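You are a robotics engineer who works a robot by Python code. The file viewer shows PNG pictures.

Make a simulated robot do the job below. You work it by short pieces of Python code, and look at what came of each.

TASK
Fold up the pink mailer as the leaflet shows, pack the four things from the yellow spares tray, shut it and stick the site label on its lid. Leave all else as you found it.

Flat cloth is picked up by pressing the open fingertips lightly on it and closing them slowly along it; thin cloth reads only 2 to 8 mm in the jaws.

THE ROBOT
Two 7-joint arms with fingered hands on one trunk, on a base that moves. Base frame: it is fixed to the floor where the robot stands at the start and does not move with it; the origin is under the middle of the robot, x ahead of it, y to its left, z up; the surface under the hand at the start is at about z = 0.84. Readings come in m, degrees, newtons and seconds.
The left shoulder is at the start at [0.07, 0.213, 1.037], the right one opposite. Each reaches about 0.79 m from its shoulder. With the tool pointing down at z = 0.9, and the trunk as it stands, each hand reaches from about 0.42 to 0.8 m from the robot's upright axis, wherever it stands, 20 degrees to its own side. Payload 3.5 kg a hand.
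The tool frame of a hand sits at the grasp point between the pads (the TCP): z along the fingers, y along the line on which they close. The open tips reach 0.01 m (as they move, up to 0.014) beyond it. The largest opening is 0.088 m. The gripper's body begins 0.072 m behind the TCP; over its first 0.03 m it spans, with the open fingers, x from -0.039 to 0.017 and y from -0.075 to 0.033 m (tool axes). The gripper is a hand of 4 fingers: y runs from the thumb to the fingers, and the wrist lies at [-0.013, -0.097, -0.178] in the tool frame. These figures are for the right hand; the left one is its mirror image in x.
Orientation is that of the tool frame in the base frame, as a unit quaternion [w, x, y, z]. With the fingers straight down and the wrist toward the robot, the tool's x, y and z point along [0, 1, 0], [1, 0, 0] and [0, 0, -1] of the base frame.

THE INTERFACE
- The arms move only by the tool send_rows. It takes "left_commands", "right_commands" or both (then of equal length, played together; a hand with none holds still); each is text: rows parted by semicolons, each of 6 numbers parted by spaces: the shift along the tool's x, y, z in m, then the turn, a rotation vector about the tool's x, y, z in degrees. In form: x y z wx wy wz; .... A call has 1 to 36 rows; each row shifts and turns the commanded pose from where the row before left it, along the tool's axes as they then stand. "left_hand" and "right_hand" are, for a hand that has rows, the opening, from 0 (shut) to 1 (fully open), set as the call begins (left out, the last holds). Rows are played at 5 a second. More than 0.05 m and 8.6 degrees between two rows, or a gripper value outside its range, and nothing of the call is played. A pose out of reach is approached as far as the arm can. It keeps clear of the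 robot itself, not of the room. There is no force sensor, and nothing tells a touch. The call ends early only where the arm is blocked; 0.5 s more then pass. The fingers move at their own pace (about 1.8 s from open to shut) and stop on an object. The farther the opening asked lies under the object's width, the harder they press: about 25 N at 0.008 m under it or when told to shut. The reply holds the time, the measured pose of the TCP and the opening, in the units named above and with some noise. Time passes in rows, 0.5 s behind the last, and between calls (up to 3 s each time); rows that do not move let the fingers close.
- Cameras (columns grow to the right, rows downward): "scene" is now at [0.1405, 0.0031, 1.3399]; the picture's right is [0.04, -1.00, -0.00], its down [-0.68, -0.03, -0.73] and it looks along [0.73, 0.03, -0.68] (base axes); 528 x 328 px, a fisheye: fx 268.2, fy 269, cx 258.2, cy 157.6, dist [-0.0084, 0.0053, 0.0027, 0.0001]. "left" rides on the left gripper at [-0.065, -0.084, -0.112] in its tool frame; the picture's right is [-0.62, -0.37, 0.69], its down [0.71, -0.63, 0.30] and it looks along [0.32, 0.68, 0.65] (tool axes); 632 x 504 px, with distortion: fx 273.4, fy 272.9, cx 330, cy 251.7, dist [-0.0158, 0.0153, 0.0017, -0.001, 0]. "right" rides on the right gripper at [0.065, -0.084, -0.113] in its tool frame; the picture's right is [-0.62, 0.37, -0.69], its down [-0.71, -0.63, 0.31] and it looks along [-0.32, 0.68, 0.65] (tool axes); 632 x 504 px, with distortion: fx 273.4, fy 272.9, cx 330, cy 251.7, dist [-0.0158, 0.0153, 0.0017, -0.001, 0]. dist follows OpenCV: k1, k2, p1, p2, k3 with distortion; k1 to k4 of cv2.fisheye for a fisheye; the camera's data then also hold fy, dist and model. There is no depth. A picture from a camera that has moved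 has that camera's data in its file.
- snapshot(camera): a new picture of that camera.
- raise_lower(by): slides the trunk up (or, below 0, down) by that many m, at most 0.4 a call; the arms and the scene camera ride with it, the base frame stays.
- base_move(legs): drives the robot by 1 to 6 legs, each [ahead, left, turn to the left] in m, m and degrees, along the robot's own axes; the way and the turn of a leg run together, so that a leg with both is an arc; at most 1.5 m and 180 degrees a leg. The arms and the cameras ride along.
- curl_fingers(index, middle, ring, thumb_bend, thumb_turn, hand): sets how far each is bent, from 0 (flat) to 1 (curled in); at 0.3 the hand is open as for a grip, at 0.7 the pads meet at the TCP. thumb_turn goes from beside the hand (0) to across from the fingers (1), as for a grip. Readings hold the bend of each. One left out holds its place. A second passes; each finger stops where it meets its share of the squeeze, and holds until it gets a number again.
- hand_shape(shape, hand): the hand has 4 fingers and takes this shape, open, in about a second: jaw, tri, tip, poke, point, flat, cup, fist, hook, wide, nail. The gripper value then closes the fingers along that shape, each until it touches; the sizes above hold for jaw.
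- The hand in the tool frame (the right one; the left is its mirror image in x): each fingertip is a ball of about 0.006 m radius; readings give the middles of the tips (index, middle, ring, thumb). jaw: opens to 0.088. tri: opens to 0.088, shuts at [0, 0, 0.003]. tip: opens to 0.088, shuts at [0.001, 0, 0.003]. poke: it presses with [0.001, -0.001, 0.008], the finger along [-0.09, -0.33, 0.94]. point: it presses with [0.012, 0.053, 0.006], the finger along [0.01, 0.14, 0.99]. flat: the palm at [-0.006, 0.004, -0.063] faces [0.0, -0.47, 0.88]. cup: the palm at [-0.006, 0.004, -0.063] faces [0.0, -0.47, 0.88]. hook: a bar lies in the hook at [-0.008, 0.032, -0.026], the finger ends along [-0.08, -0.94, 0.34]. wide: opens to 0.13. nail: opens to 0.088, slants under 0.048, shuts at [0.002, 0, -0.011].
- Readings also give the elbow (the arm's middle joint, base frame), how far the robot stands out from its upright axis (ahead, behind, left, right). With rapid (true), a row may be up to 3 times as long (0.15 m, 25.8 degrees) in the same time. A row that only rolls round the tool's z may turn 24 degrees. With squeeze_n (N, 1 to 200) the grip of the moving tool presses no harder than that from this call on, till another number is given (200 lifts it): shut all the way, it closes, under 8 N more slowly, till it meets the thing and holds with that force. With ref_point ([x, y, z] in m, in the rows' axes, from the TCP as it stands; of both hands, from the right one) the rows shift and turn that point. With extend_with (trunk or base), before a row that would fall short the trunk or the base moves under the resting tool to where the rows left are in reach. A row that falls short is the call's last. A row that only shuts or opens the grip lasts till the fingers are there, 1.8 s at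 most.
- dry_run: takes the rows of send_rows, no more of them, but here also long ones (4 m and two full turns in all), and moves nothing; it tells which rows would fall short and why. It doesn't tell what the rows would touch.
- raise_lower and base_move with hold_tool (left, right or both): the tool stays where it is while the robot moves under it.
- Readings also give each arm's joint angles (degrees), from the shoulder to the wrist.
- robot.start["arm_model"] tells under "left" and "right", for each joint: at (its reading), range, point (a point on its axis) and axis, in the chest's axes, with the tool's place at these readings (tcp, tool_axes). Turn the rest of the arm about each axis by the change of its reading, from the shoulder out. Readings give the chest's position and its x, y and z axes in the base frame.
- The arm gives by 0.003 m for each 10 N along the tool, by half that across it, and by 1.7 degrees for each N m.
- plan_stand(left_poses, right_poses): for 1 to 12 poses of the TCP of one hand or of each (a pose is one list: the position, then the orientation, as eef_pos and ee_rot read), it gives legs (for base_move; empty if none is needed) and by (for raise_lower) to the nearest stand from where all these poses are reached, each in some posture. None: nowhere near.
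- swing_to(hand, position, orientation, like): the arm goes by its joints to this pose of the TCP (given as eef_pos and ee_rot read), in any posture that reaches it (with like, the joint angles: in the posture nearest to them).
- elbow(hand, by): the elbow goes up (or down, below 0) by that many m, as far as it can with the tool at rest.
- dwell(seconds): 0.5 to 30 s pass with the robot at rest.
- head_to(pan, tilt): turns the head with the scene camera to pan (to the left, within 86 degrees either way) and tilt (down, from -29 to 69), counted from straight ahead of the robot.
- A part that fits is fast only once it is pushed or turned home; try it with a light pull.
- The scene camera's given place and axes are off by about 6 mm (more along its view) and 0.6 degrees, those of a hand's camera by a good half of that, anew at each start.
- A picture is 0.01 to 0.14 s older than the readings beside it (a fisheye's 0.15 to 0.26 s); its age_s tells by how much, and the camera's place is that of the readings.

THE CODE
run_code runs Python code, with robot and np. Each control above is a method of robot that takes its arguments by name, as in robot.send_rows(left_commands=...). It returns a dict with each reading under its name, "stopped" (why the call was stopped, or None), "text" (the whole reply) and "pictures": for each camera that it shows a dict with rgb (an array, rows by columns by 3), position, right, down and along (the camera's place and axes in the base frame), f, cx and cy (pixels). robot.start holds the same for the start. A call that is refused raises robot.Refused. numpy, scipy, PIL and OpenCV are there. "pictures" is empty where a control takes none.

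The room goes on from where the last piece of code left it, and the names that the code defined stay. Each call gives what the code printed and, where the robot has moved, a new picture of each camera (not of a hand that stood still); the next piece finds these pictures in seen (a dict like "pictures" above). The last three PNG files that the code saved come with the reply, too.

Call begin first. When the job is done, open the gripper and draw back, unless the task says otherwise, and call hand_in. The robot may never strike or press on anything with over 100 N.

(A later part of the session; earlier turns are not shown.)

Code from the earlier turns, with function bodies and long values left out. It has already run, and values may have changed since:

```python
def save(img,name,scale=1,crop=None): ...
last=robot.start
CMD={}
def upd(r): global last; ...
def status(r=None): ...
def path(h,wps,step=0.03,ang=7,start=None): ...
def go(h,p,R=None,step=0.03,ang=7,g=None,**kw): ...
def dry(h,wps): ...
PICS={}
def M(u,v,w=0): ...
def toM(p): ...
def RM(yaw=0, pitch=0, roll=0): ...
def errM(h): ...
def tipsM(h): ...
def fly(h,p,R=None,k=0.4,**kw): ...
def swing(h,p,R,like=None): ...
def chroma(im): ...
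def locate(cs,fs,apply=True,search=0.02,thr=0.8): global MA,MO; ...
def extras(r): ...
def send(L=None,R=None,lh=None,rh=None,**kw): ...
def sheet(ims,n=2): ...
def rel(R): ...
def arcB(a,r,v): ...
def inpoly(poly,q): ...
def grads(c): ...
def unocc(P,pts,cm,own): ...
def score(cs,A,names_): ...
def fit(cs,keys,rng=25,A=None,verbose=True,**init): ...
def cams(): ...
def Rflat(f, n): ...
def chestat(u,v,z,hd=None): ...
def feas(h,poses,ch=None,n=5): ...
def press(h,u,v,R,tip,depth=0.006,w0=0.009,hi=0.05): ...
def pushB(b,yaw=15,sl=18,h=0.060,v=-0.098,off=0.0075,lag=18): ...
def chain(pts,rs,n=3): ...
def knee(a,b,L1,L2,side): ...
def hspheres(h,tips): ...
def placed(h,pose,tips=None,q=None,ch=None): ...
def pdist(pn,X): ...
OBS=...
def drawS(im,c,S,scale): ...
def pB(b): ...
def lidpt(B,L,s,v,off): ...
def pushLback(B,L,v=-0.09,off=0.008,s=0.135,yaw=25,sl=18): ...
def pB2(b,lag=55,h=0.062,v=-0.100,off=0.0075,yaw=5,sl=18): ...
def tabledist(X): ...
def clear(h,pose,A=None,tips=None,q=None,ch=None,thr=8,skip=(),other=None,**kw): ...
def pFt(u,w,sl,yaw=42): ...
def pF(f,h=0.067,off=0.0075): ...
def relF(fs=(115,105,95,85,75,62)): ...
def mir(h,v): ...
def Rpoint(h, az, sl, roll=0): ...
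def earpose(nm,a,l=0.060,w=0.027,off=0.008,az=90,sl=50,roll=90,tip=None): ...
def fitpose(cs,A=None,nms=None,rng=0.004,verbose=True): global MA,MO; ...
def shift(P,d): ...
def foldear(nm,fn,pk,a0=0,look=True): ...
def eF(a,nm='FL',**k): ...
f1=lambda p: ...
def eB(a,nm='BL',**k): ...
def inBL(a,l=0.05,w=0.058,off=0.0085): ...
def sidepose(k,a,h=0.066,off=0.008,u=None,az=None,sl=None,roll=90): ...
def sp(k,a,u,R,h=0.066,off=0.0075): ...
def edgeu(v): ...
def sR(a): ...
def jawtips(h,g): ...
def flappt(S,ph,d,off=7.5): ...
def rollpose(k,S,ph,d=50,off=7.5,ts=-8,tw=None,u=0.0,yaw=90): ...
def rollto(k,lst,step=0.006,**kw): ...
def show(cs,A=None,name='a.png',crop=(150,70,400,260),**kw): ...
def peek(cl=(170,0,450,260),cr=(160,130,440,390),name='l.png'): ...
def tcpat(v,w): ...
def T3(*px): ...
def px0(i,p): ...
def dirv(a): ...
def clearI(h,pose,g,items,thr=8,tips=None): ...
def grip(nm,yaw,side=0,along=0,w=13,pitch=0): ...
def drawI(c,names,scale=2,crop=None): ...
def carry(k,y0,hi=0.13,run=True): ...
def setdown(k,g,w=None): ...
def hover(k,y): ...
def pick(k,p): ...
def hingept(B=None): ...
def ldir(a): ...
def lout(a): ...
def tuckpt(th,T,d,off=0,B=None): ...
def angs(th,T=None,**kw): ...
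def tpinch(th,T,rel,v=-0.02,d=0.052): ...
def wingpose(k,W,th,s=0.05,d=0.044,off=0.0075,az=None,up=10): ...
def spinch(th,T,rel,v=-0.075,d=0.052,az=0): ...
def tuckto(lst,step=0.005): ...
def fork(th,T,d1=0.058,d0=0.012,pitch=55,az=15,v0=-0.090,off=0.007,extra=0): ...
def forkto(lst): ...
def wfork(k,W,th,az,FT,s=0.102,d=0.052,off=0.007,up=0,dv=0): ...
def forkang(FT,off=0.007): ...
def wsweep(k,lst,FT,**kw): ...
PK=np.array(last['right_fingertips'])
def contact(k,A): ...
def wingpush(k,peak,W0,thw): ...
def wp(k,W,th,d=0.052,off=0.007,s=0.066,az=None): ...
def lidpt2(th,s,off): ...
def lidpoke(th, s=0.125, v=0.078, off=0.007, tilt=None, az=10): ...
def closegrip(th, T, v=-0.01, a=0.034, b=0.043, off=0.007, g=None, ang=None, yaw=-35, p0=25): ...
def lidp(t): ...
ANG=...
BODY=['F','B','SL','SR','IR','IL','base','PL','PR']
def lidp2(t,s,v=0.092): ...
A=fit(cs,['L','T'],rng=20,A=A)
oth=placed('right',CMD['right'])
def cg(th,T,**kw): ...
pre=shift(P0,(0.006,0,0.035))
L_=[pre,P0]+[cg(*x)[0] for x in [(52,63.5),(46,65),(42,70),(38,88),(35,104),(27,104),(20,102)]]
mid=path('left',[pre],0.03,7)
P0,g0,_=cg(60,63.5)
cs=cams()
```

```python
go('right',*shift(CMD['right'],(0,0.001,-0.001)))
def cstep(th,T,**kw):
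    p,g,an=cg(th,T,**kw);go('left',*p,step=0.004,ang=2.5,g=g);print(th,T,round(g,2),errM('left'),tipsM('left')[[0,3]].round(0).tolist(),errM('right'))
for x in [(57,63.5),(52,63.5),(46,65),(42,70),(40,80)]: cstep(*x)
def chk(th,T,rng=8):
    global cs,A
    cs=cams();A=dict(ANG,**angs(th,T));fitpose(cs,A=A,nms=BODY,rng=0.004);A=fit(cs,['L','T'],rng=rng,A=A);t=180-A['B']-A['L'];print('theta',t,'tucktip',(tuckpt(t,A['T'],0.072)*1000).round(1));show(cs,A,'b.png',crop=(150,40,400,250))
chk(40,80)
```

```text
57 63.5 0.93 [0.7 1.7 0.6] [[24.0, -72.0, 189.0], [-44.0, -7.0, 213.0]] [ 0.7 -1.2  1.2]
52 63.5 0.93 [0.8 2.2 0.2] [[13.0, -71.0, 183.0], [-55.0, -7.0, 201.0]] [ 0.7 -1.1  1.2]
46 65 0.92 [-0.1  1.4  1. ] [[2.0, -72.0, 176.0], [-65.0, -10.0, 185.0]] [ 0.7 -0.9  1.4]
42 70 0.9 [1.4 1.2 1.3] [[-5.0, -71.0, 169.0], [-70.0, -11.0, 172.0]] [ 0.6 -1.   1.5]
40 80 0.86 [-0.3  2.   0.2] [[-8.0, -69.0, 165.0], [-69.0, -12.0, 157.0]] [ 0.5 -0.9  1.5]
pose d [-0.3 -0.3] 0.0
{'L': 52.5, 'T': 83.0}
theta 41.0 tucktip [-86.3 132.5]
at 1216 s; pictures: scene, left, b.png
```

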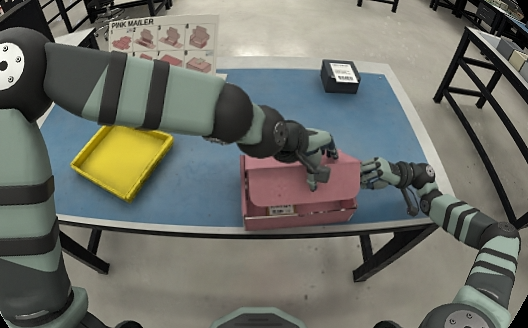

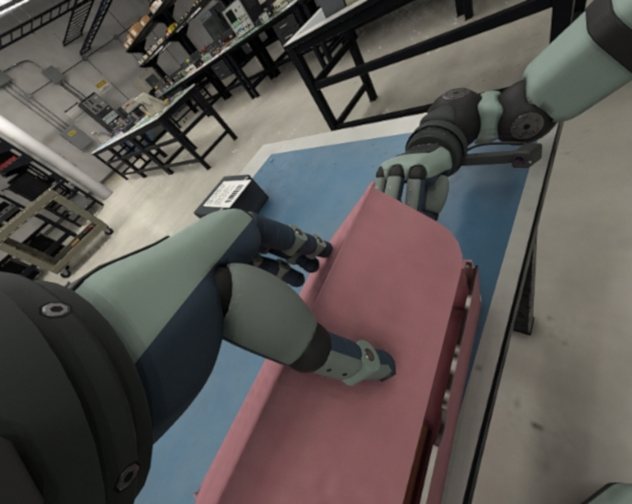

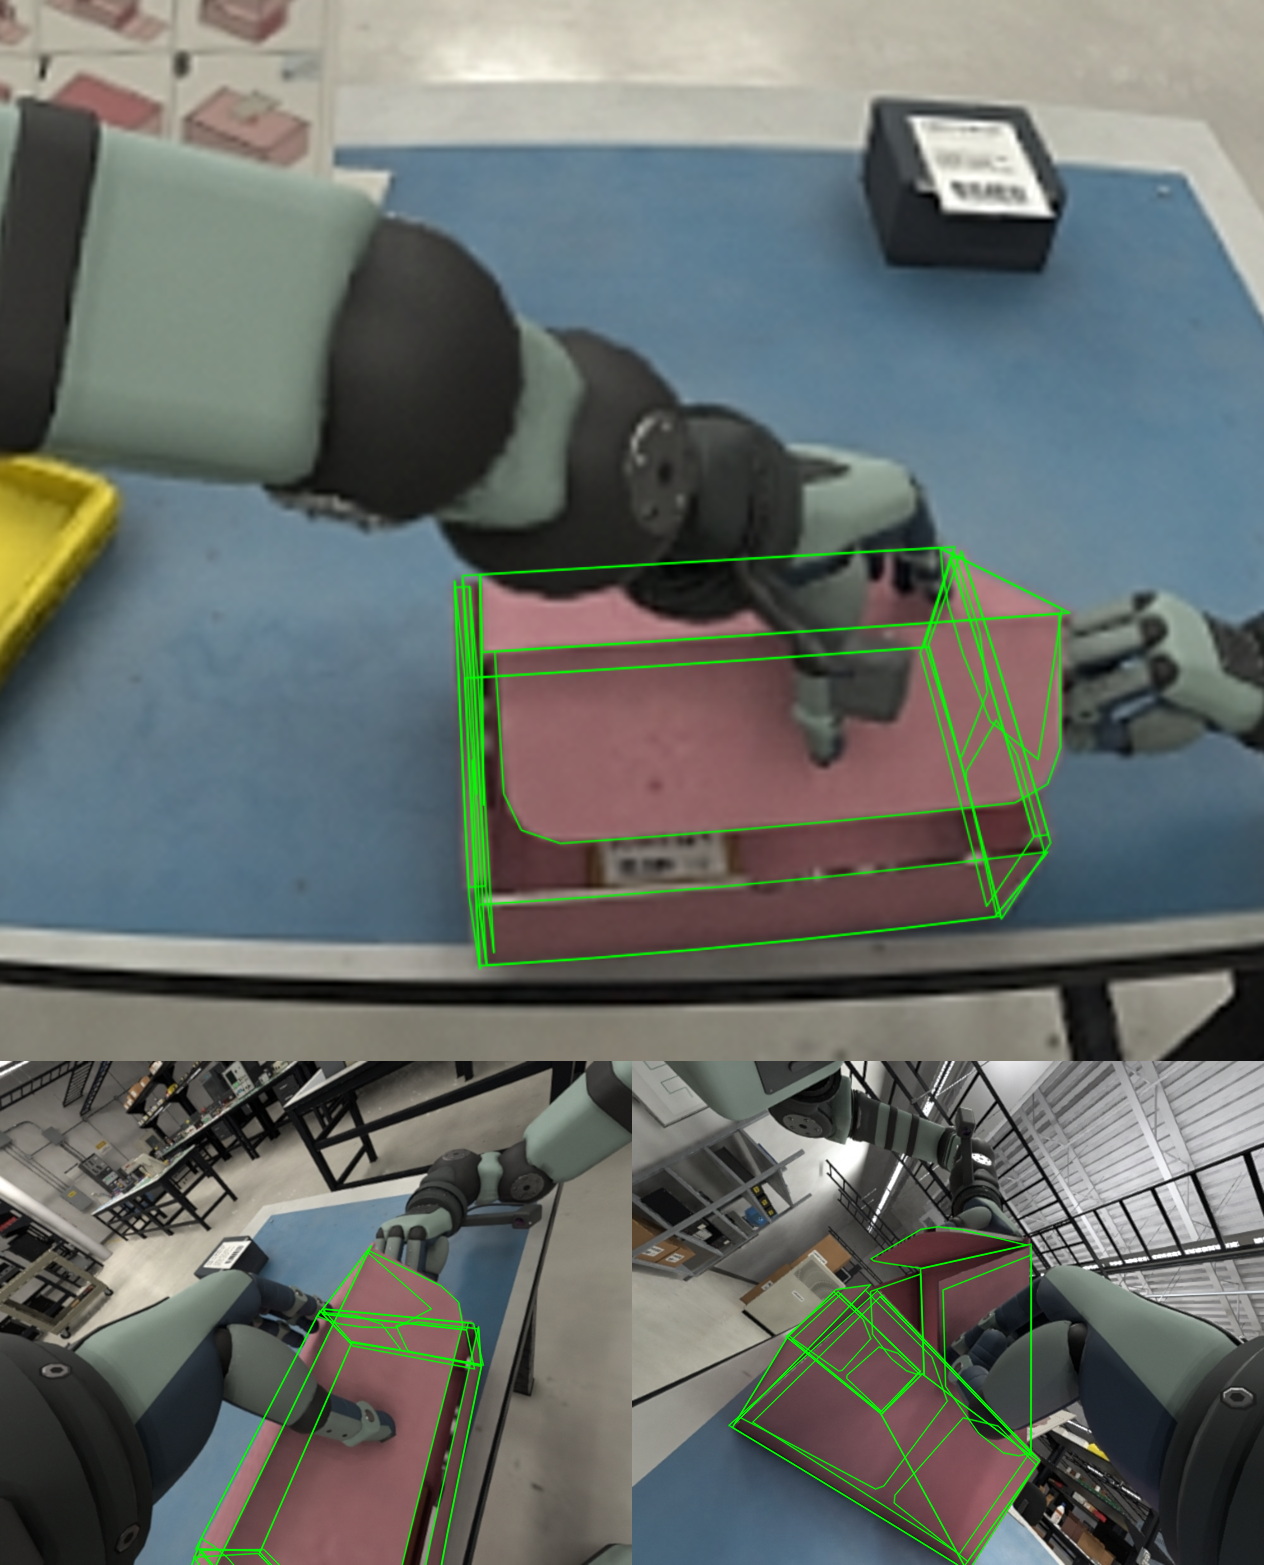

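```python
for x in [(38,87),(36,93),(33,97),(30,98)]: cstep(*x)
chk(31,99)
```

```text
38 87 0.82 [ 0.4 -0.1  1.3] [[-9.0, -68.0, 163.0], [-69.0, -11.0, 150.0]] [ 0.5 -1.   1.4]
36 93 0.79 [-0.3 -0.1  0.5] [[-14.0, -67.0, 159.0], [-72.0, -12.0, 140.0]] [ 0.5 -1.2  1.3]
33 97 0.77 [ 0.1 -0.5  0.3] [[-17.0, -66.0, 154.0], [-72.0, -11.0, 131.0]] [ 0.5 -1.1  1.4]
30 98 0.76 [0.4 1.5 1.2] [[-20.0, -64.0, 149.0], [-72.0, -8.0, 121.0]] [ 0.4 -1.1  1.4]
pose d [ 0.3 -0.3] 0.0
{'L': 63.0, 'T': 98.0}
theta 30.5 tucktip [-76.9  91.2]
at 1220 s; pictures: scene, left, b.png
```

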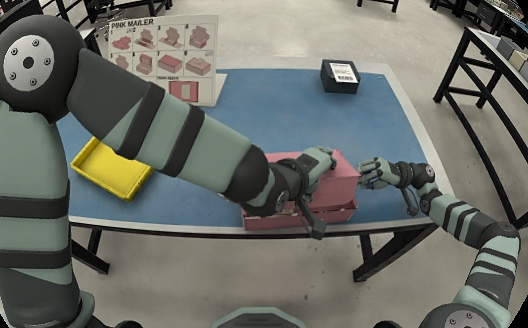

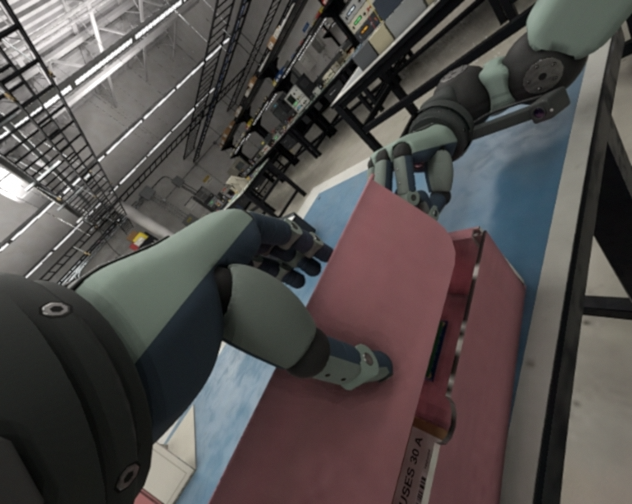

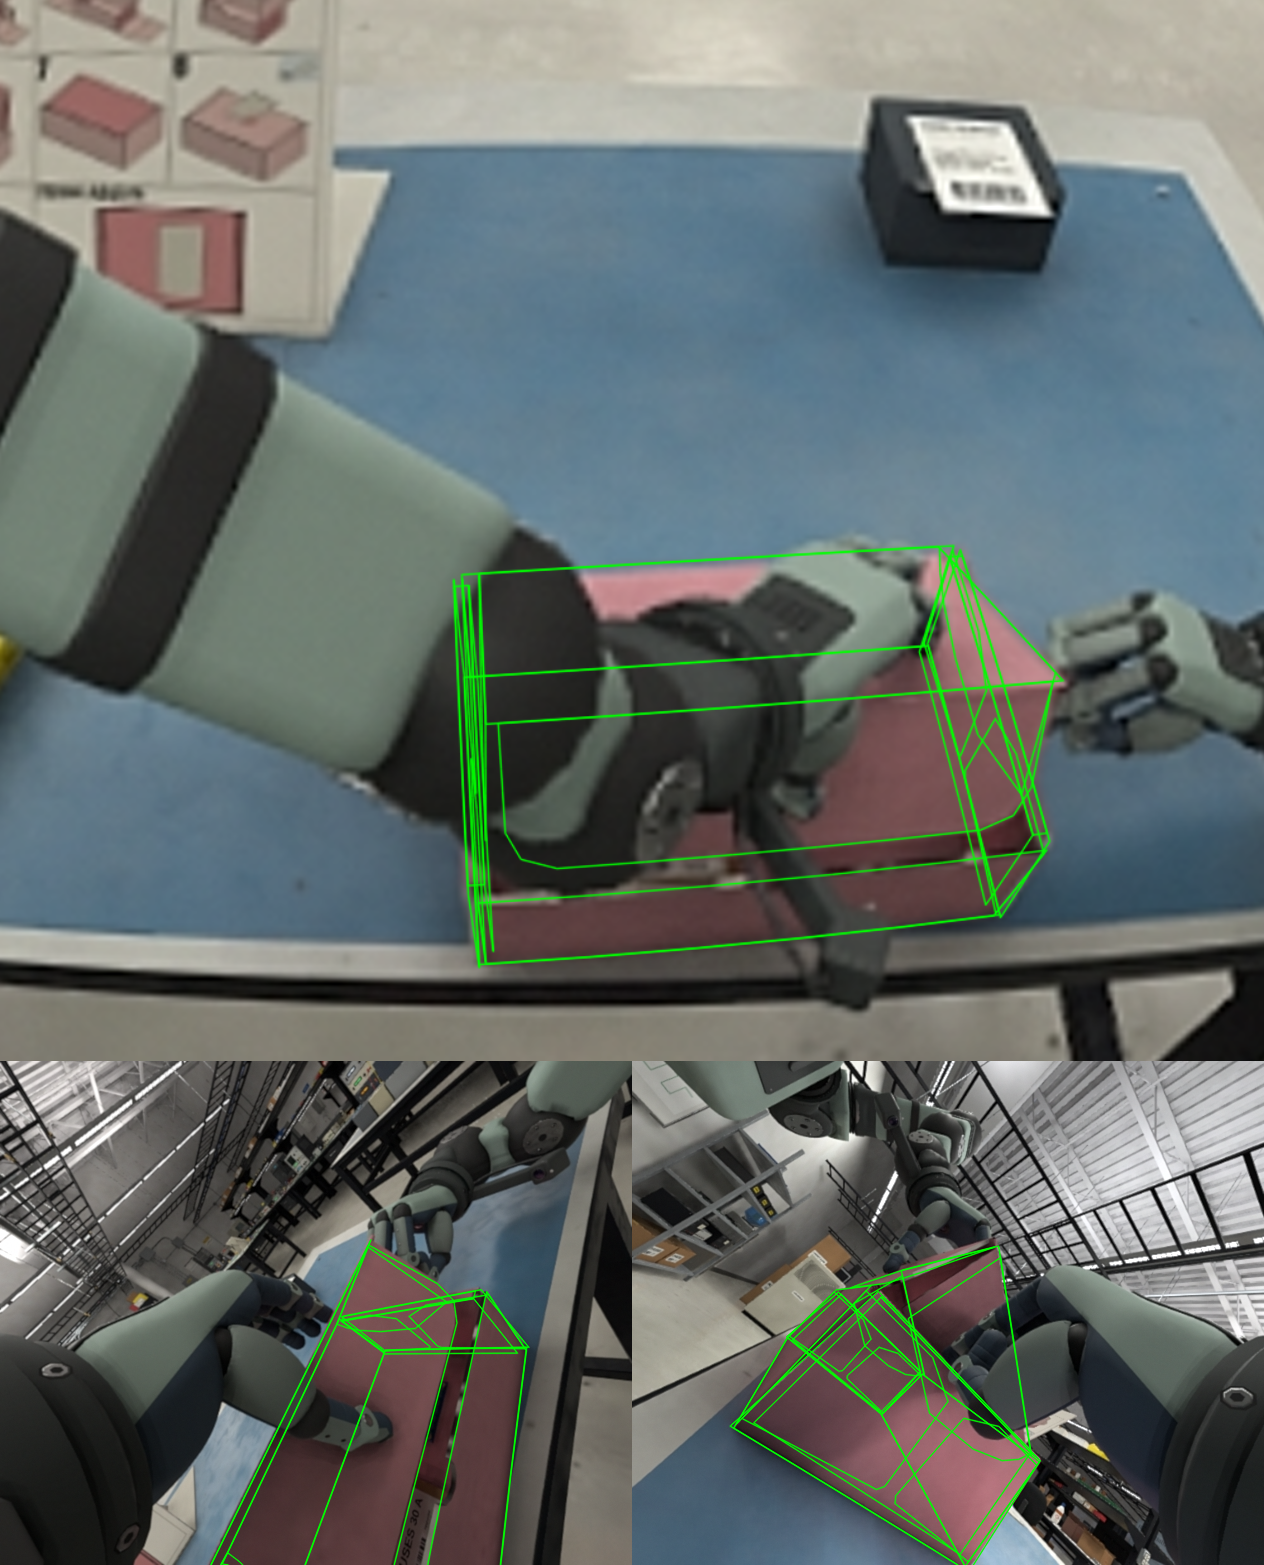

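```python
for x in [(27,99),(24,99),(21,99)]: cstep(*x)
chk(22,99)
```

```text
27 99 0.75 [0.4 1.6 1.4] [[-25.0, -62.0, 144.0], [-74.0, -9.0, 113.0]] [ 0.4 -1.   1.4]
24 99 0.75 [0.6 2.2 1.3] [[-28.0, -62.0, 138.0], [-74.0, -7.0, 106.0]] [ 0.4 -1.   1.4]
21 99 0.75 [0.1 0.5 1.9] [[-31.0, -64.0, 133.0], [-75.0, -9.0, 97.0]] [ 0.4 -1.1  1.4]
pose d [0. 0.] 0.11
{'L': 71.5, 'T': 104.0}
theta 22.0 tucktip [-69.5  65.9]
at 1223 s; pictures: scene, left, b.png
```

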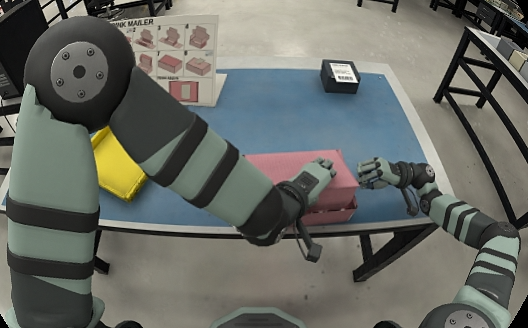

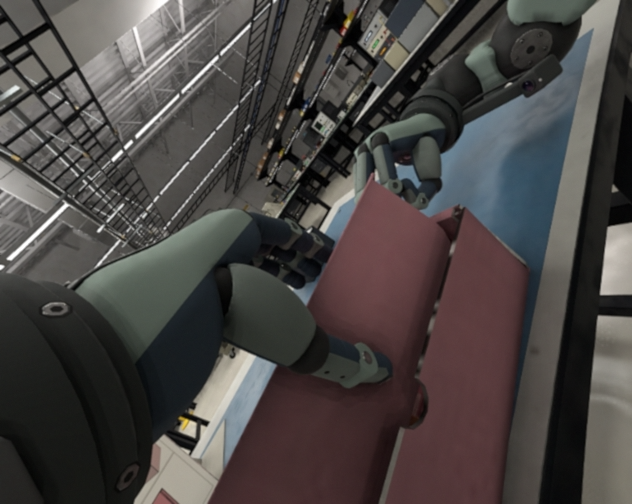

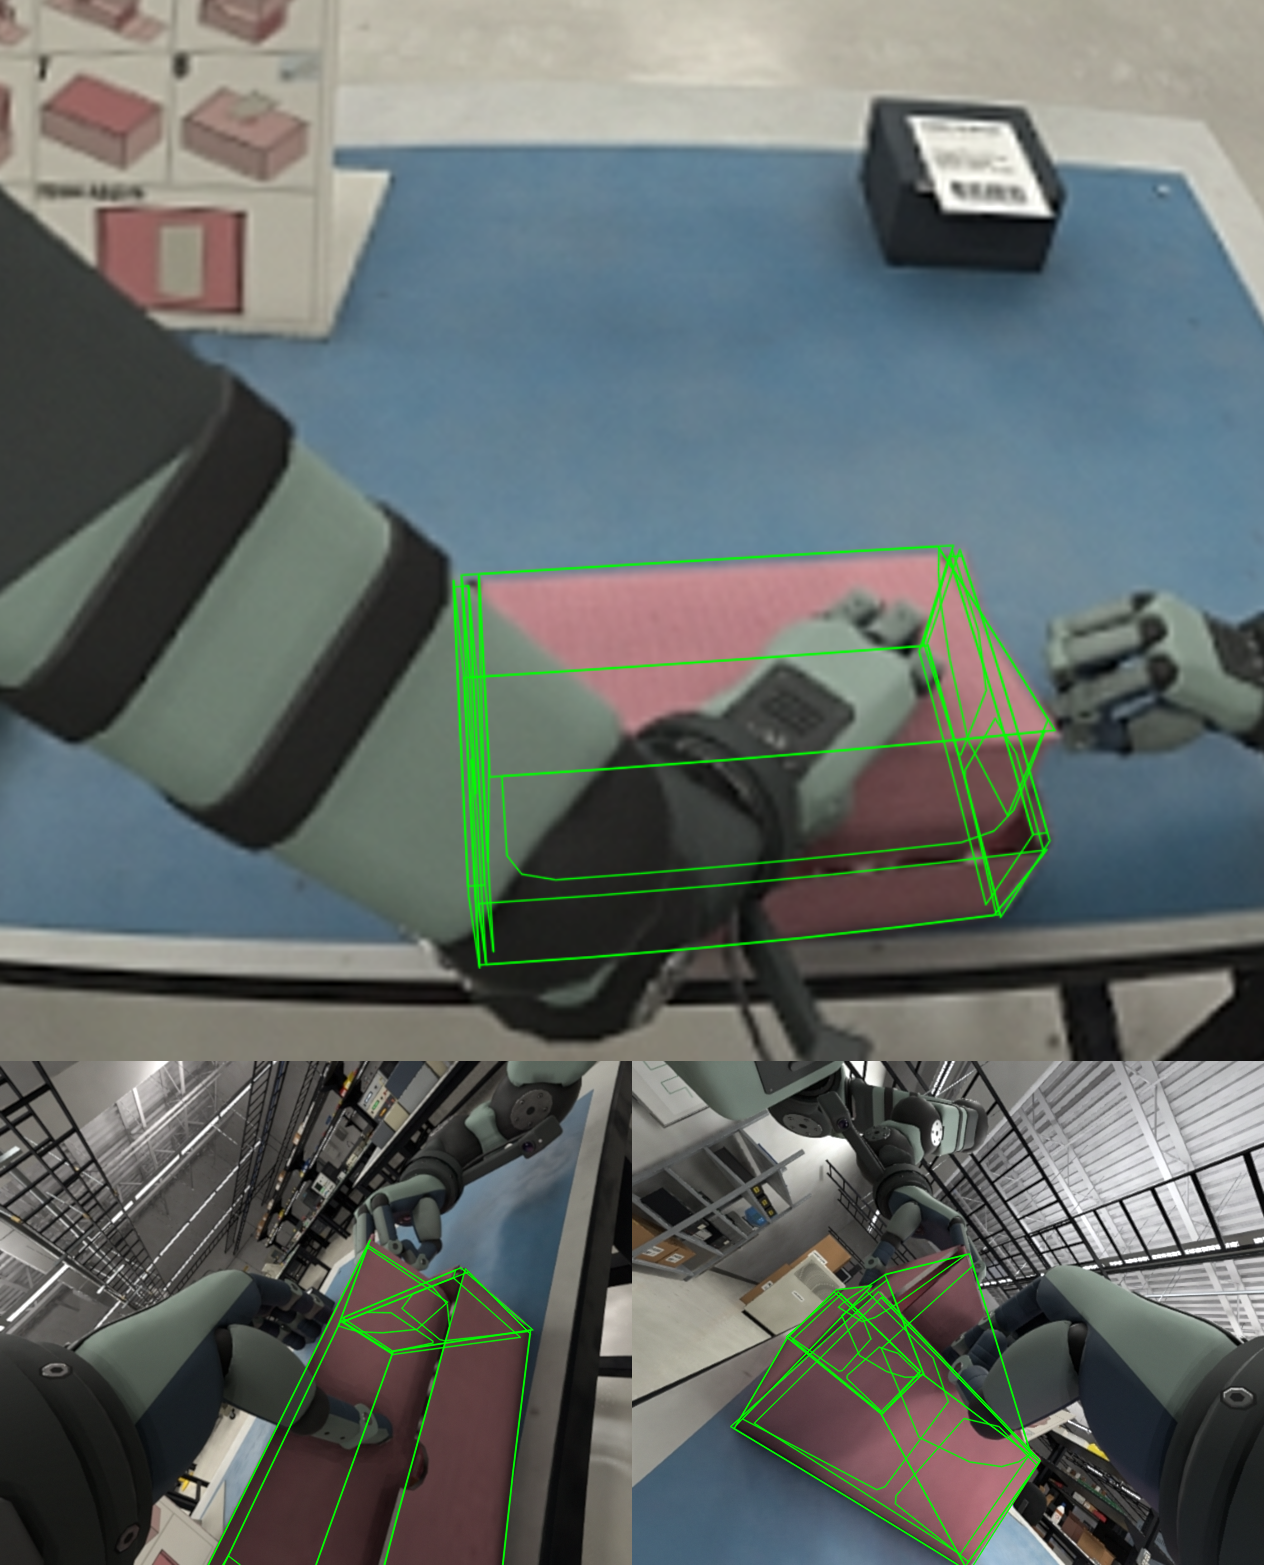

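```python
print(cg(21,99)[1:])
LL=[(20.5,dict(g=0.84,ang=33)),(20,dict(g=0.92,ang=31)),(19,dict(g=1,ang=29)),(15,dict(g=1,ang=27)),(10,dict(g=1,ang=25)),(5,dict(g=1,ang=23)),(0,dict(g=1,ang=22)),(-2,dict(g=1,ang=22))]
for th,kw in LL:
    p,g,an=cg(th,92,**kw);tp=jawtips('left',g);X=toM(p[0]+tp@p[1].T)*1000
    print(th,'tips',X.round(0).tolist(),clear('left',p,ANG,tips=tp,other=oth,**angs(th,92)))
print(dry('left',[cg(th,92,**kw)[0] for th,kw in LL])['text'][:200]);status()
```

```text
(0.7526906547195167, np.float64(34.93760194693487))
20.5 tips [[-31.0, -69.0, 130.0], [-21.0, -59.0, 130.0], [-12.0, -48.0, 133.0], [-82.0, -10.0, 93.0]] index/L:0 thumb/T:0 middle/L:3 thumb/F:6
20 tips [[-32.0, -73.0, 129.0], [-21.0, -63.0, 129.0], [-12.0, -53.0, 131.0], [-89.0, -10.0, 91.0]] index/L:-1 middle/L:3 thumb/F:4 thumb/T:5
19 tips [[-33.0, -78.0, 127.0], [-22.0, -68.0, 126.0], [-13.0, -57.0, 128.0], [-95.0, -10.0, 89.0]] index/L:-1 middle/L:2 thumb/F:6 ring/L:7
15 tips [[-36.0, -78.0, 119.0], [-26.0, -68.0, 118.0], [-16.0, -57.0, 119.0], [-100.0, -10.0, 83.0]] index/L:0 middle/L:1 ring/L:5 thumb/F:8
10 tips [[-39.0, -78.0, 108.0], [-29.0, -68.0, 107.0], [-19.0, -57.0, 108.0], [-104.0, -10.0, 75.0]] index/L:-1 middle/L:0 ring/L:3
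5 tips [[-41.0, -78.0, 98.0], [-31.0, -68.0, 96.0], [-21.0, -57.0, 98.0], [-107.0, -10.0, 67.0]] index/L:0 middle/L:0 ring/L:1
0 tips [[-42.0, -78.0, 88.0], [-32.0, -68.0, 86.0], [-22.0, -57.0, 87.0], [-109.0, -10.0, 58.0]] middle/L:0 index/L:1 ring/L:1
-2 tips [[-42.0, -78.0, 84.0], [-32.0, -68.0, 82.0], [-23.0, -57.0, 83.0], [-109.0, -10.0, 54.0]] middle/L:0 ring/L:0 index/L:2
every row is in reach
every row is in reach
left fingertips at the last pose, as now bent (base frame): [[0.474, 0.004, 0.921], [0.485, 0.011, 0.919], [0.497, 0.019, 0.92], [0.436, 0.069, 0.896]]
left pos [0.479  0.0395 0.9578] err [0.0002 0.0004 0.0019] angerr 0.3 open 0.0692 jaw q [136.3, -11.0, 52.2, 127.2, 28.0, 50.0, -2.4]
right pos [ 0.485  -0.057   0.9221] err [ 0.0001 -0.0012  0.0014] angerr 0.2 open 0.0 poke q [58.8, 62.1, 83.3, 77.3, -48.1, -76.5, -80.6]
t 1222.8 base [0.1328, 0.2844, -18.2] chest [0.1324, 0.2825, 1.1304] stopped None
at 1223 s; pictures: scene
```

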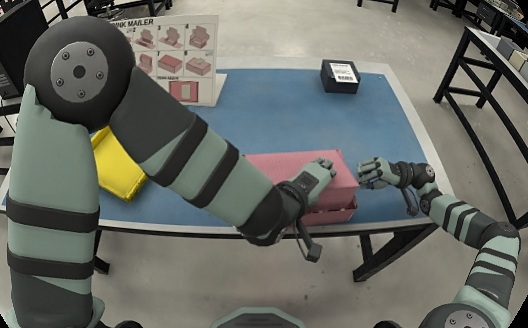

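```python
for th,kw in LL[:6]:
    cstep(th,92,v=-0.01+(kw['g']-0.75)*0.056,**kw)
    if errM('left')[2]>4: break
chk(6,90,rng=6)
```

```text
20.5 92 0.84 [0.8 0.4 1.1] [[-29.0, -64.0, 131.0], [-83.0, -5.0, 92.0]] [ 0.7 -1.1  1.4]
20 92 0.92 [1.5 0.2 1.7] [[-30.0, -64.0, 131.0], [-88.0, 0.0, 94.0]] [ 0.7 -1.1  1.4]
19 92 1 [0.7 0.1 0.9] [[-31.0, -63.0, 130.0], [-95.0, 5.0, 90.0]] [ 0.7 -1.1  1.4]
15 92 1 [ 0.4  1.1 -0.1] [[-40.0, -58.0, 115.0], [-100.0, 6.0, 83.0]] [ 0.7 -1.2  1.4]
10 92 1 [1.6 1.  1.4] [[-44.0, -57.0, 105.0], [-103.0, 6.0, 76.0]] [ 0.6 -1.3  1.5]
5 92 1 [0.7 0.2 2.5] [[-46.0, -58.0, 97.0], [-107.0, 5.0, 70.0]] [ 0.6 -1.4  1.4]
pose d [-1.  0.] 0.0
{'L': 89.5, 'T': 83.0}
theta 4.0 tucktip [-84.1  19.5]
at 1232 s; pictures: scene, left, b.png
```

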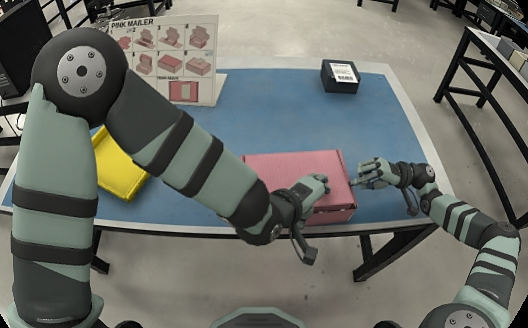

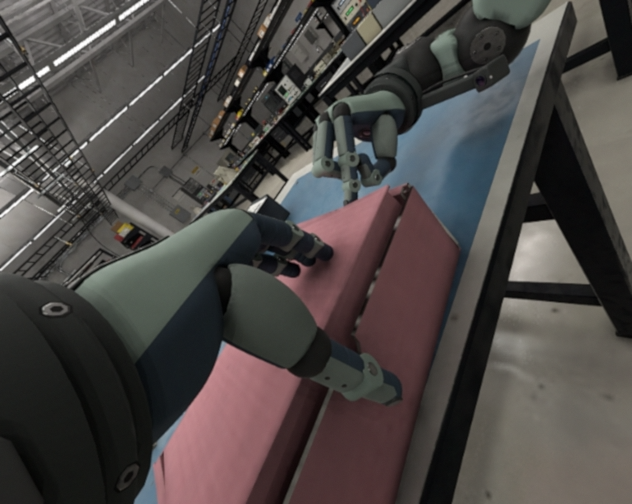

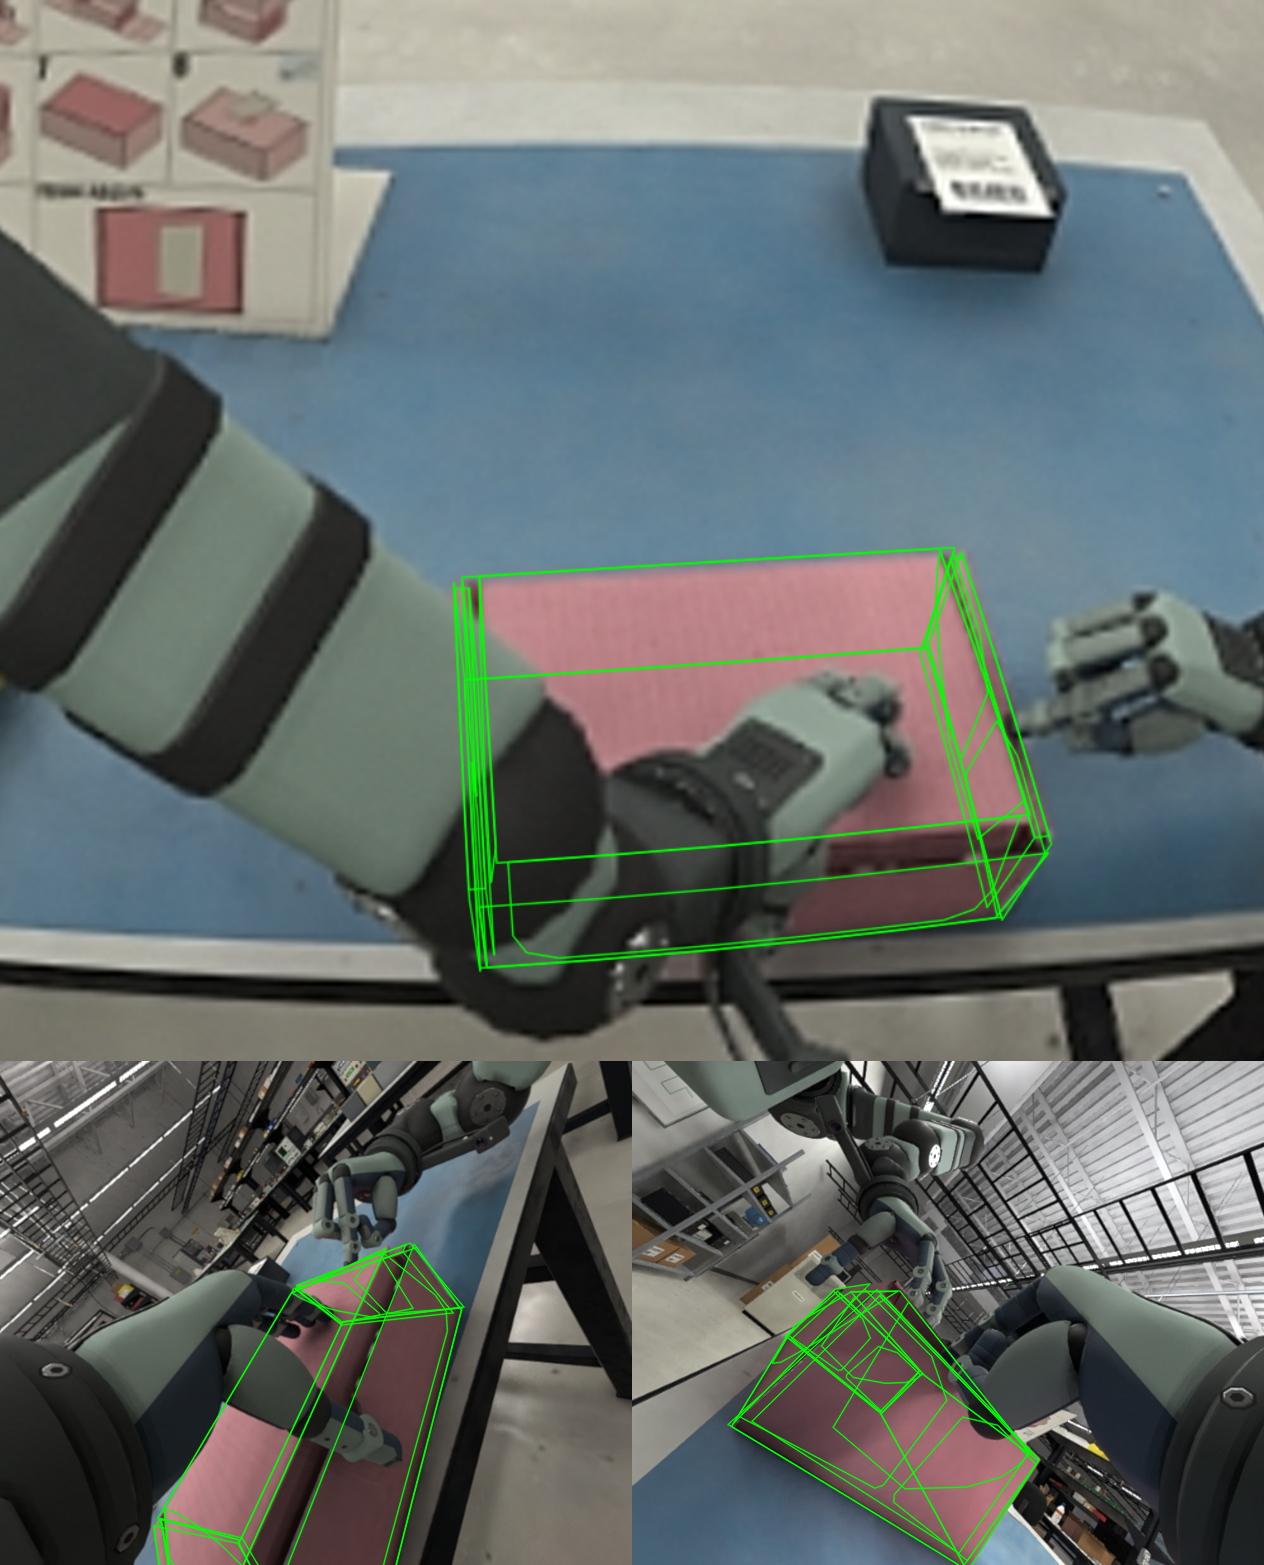

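```python
for th in (3,1.5,0,-1.5,-3):
    cstep(th,92,v=0.004,g=1,ang=22.5);print(tipsM('left')[:3].round(0).tolist())
    if errM('left')[2]>4.5: break
chk(0,90,rng=5)
```

```text
3 92 1 [0.5 0.3 1. ] [[-46.0, -58.0, 91.0], [-108.0, 6.0, 65.0]] [ 0.6 -1.1  1.3]
[[-46.0, -58.0, 91.0], [-30.0, -54.0, 93.0], [-21.0, -44.0, 95.0]]
1.5 92 1 [0.9 0.4 0.3] [[-46.0, -58.0, 88.0], [-108.0, 6.0, 61.0]] [ 0.7 -1.1  1.3]
[[-46.0, -58.0, 88.0], [-30.0, -54.0, 90.0], [-21.0, -44.0, 91.0]]
0 92 1 [ 2.1  0.8 -0.4] [[-46.0, -57.0, 84.0], [-107.0, 6.0, 58.0]] [ 0.6 -1.   1.3]
[[-46.0, -57.0, 84.0], [-29.0, -53.0, 86.0], [-20.0, -44.0, 88.0]]
-1.5 92 1 [0.7 1.7 0.5] [[-48.0, -56.0, 82.0], [-108.0, 7.0, 56.0]] [ 0.6 -1.   1.3]
[[-48.0, -56.0, 82.0], [-30.0, -52.0, 84.0], [-22.0, -43.0, 85.0]]
-3 92 1 [2.2 0.8 3.8] [[-46.0, -57.0, 82.0], [-107.0, 6.0, 56.0]] [ 0.5 -0.8  1.5]
[[-46.0, -57.0, 82.0], [-29.0, -54.0, 85.0], [-20.0, -43.0, 86.0]]
pose d [1.  0.7] 0.0
{'L': 96.5, 'T': 91.0}
theta -3.0 tucktip [-65.5  -0.6]
at 1241 s; pictures: scene, left, b.png
```

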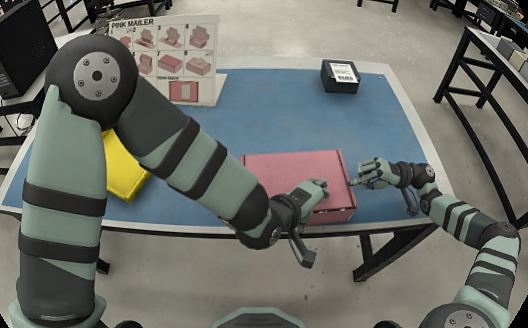

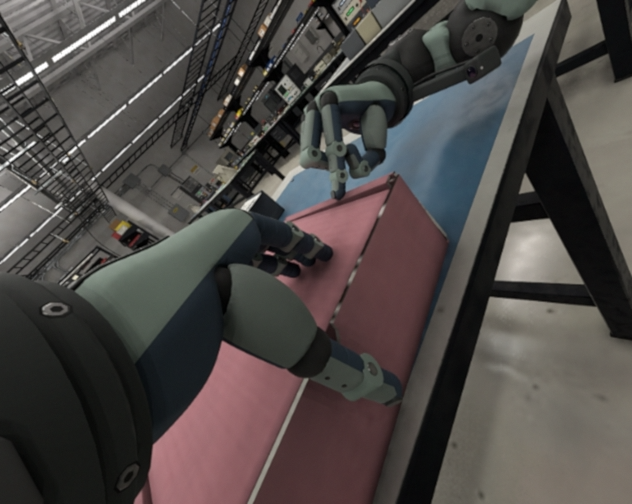

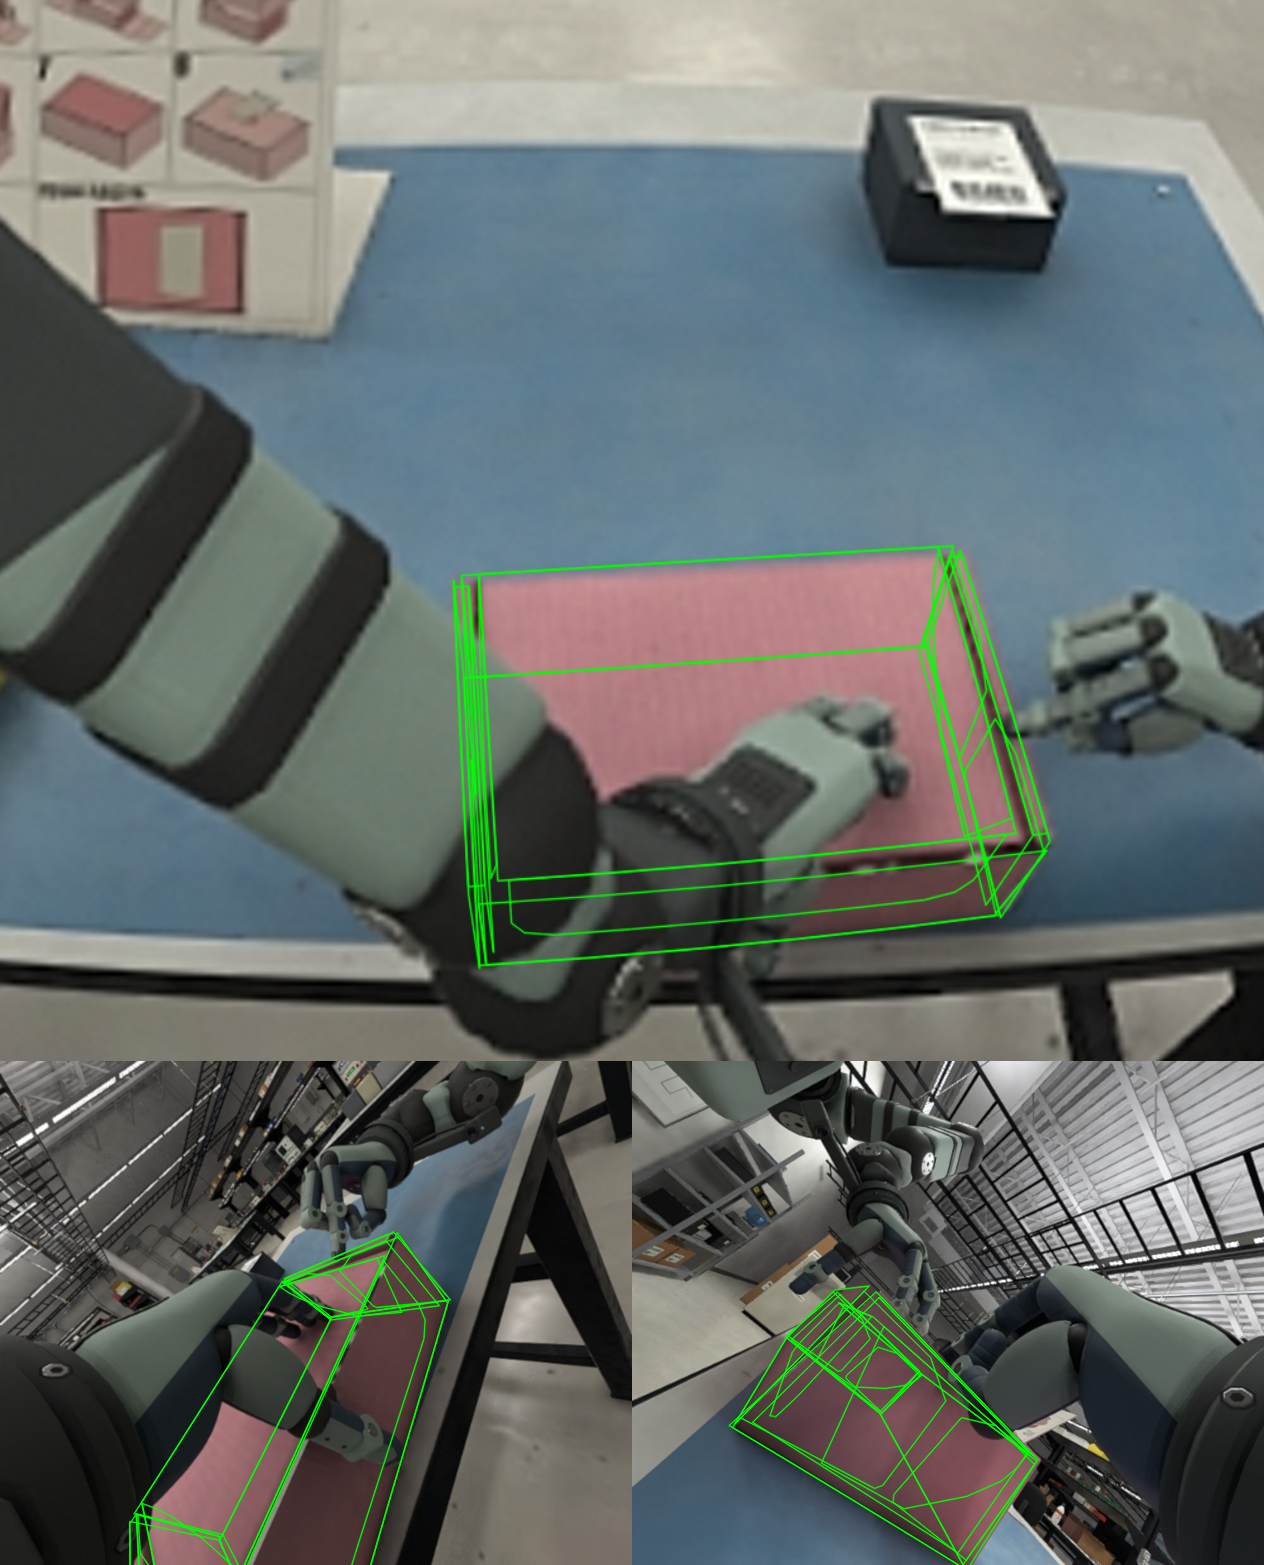

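```python
upd(robot.dwell(seconds=5))
go('left',*shift(CMD['left'],(0,0,0.012)),step=0.002);print(errM('left'),tipsM('left')[0])
go('left',*shift(CMD['left'],(-0.005,0.0,0.04)),step=0.006);print(errM('left'),tipsM('left')[0])
upd(robot.dwell(seconds=2))
chk(1,90,rng=8)
```

```text
[ 0.4 -0.2  0.6] [-43.3 -63.2  95.8]
[0.8 1.8 0.2] [-48.  -61.3 135.4]
pose d [ 0.3 -0.7] -0.11
{'L': 96.5, 'T': 80.0}
theta -3.0 tucktip [-79.3  -0.2]
at 1256 s; pictures: scene, left, b.png
```

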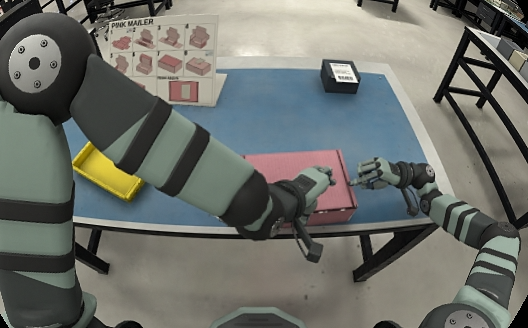

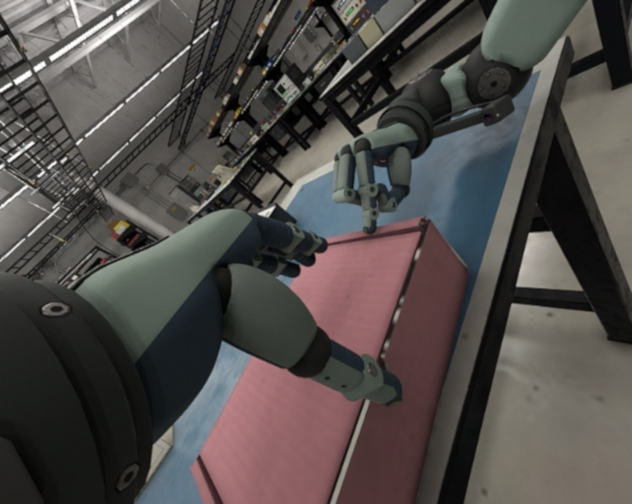

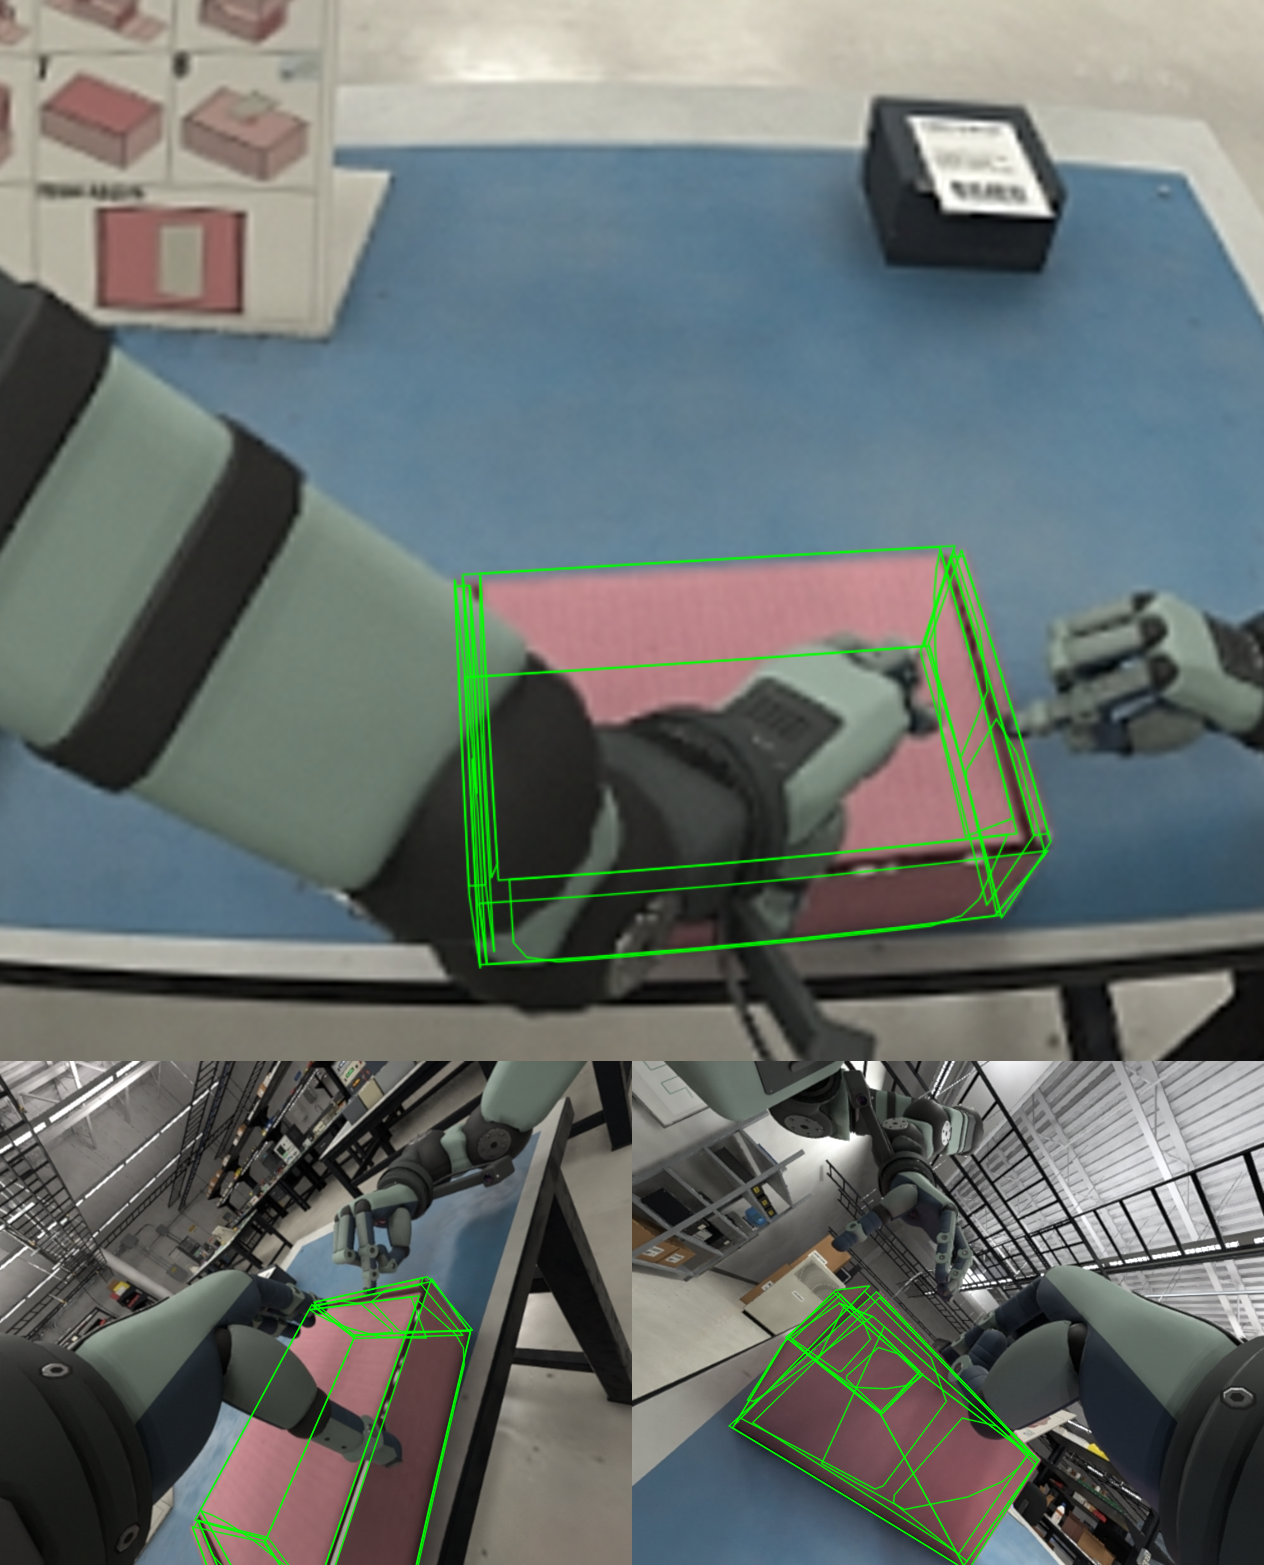

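```python
go('right',*shift(CMD['right'],(0,-0.005,0.02)),step=0.005)
fly('right',*shift(CMD['right'],(0,-0.05,0.06)))
P1=(M(-0.05,0.17,0.24),RM(-25,35))
print(dry('left',[shift(CMD['left'],(0,0,0.06)),P1])['text'][:60])
fly('left',*shift(CMD['left'],(0,0,0.06)));fly('left',*P1)
status();print(last['text'])
ANG.update(L=94.5,T=88,WL=88,WR=88)
cs=cams();fitpose(cs,nms=BODY,rng=0.003);A=fit(cs,['L','B','F'],rng=5);show(cs,A,'b.png',crop=(150,40,400,250))
print(list(PICS.keys()),OBS)
```

```text
left hand would fall short: row 2 (row 2: joint 4 at its end (1 is at the shoulder); short by 0.12 m and 16.0 degrees; the last pose is in reach with the trunk moved by -0.15 m; with extend_with the robot looks for a place from which the rows are in reach)
left hand would fall short: row 2 (row 2: joint 4 at its end
EXTRA {'left hand out of reach, approached as far as the arm can': 'row 4 (row 4: joint 4 at its end (1 is at the shoulder); short by 0.028 m and 4.0 degrees)'}
STOPPED None
Traceback (most recent call last):
  File "code211", line 5, in <module>
    fly('left',*shift(CMD['left'],(0,0,0.06)));fly('left',*P1)
                                               ~~~^^^^^^^^^^^^
  File "code20", line 5, in fly
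    r=go(h,p,R,**kw); a,B=meas(h);c0,C=CMD[h]
  File "code4", line 35, in go
    return send(L=seq,lh=g,**kw) if h=='left' else send(R=seq,rh=g,**kw)
           ~~~~^^^^^^^^^^^^^^^^^
  File "code30", line 27, in send
    raise RuntimeError('stopped')
RuntimeError: stopped
at 1265 s; pictures: scene, right, left
```

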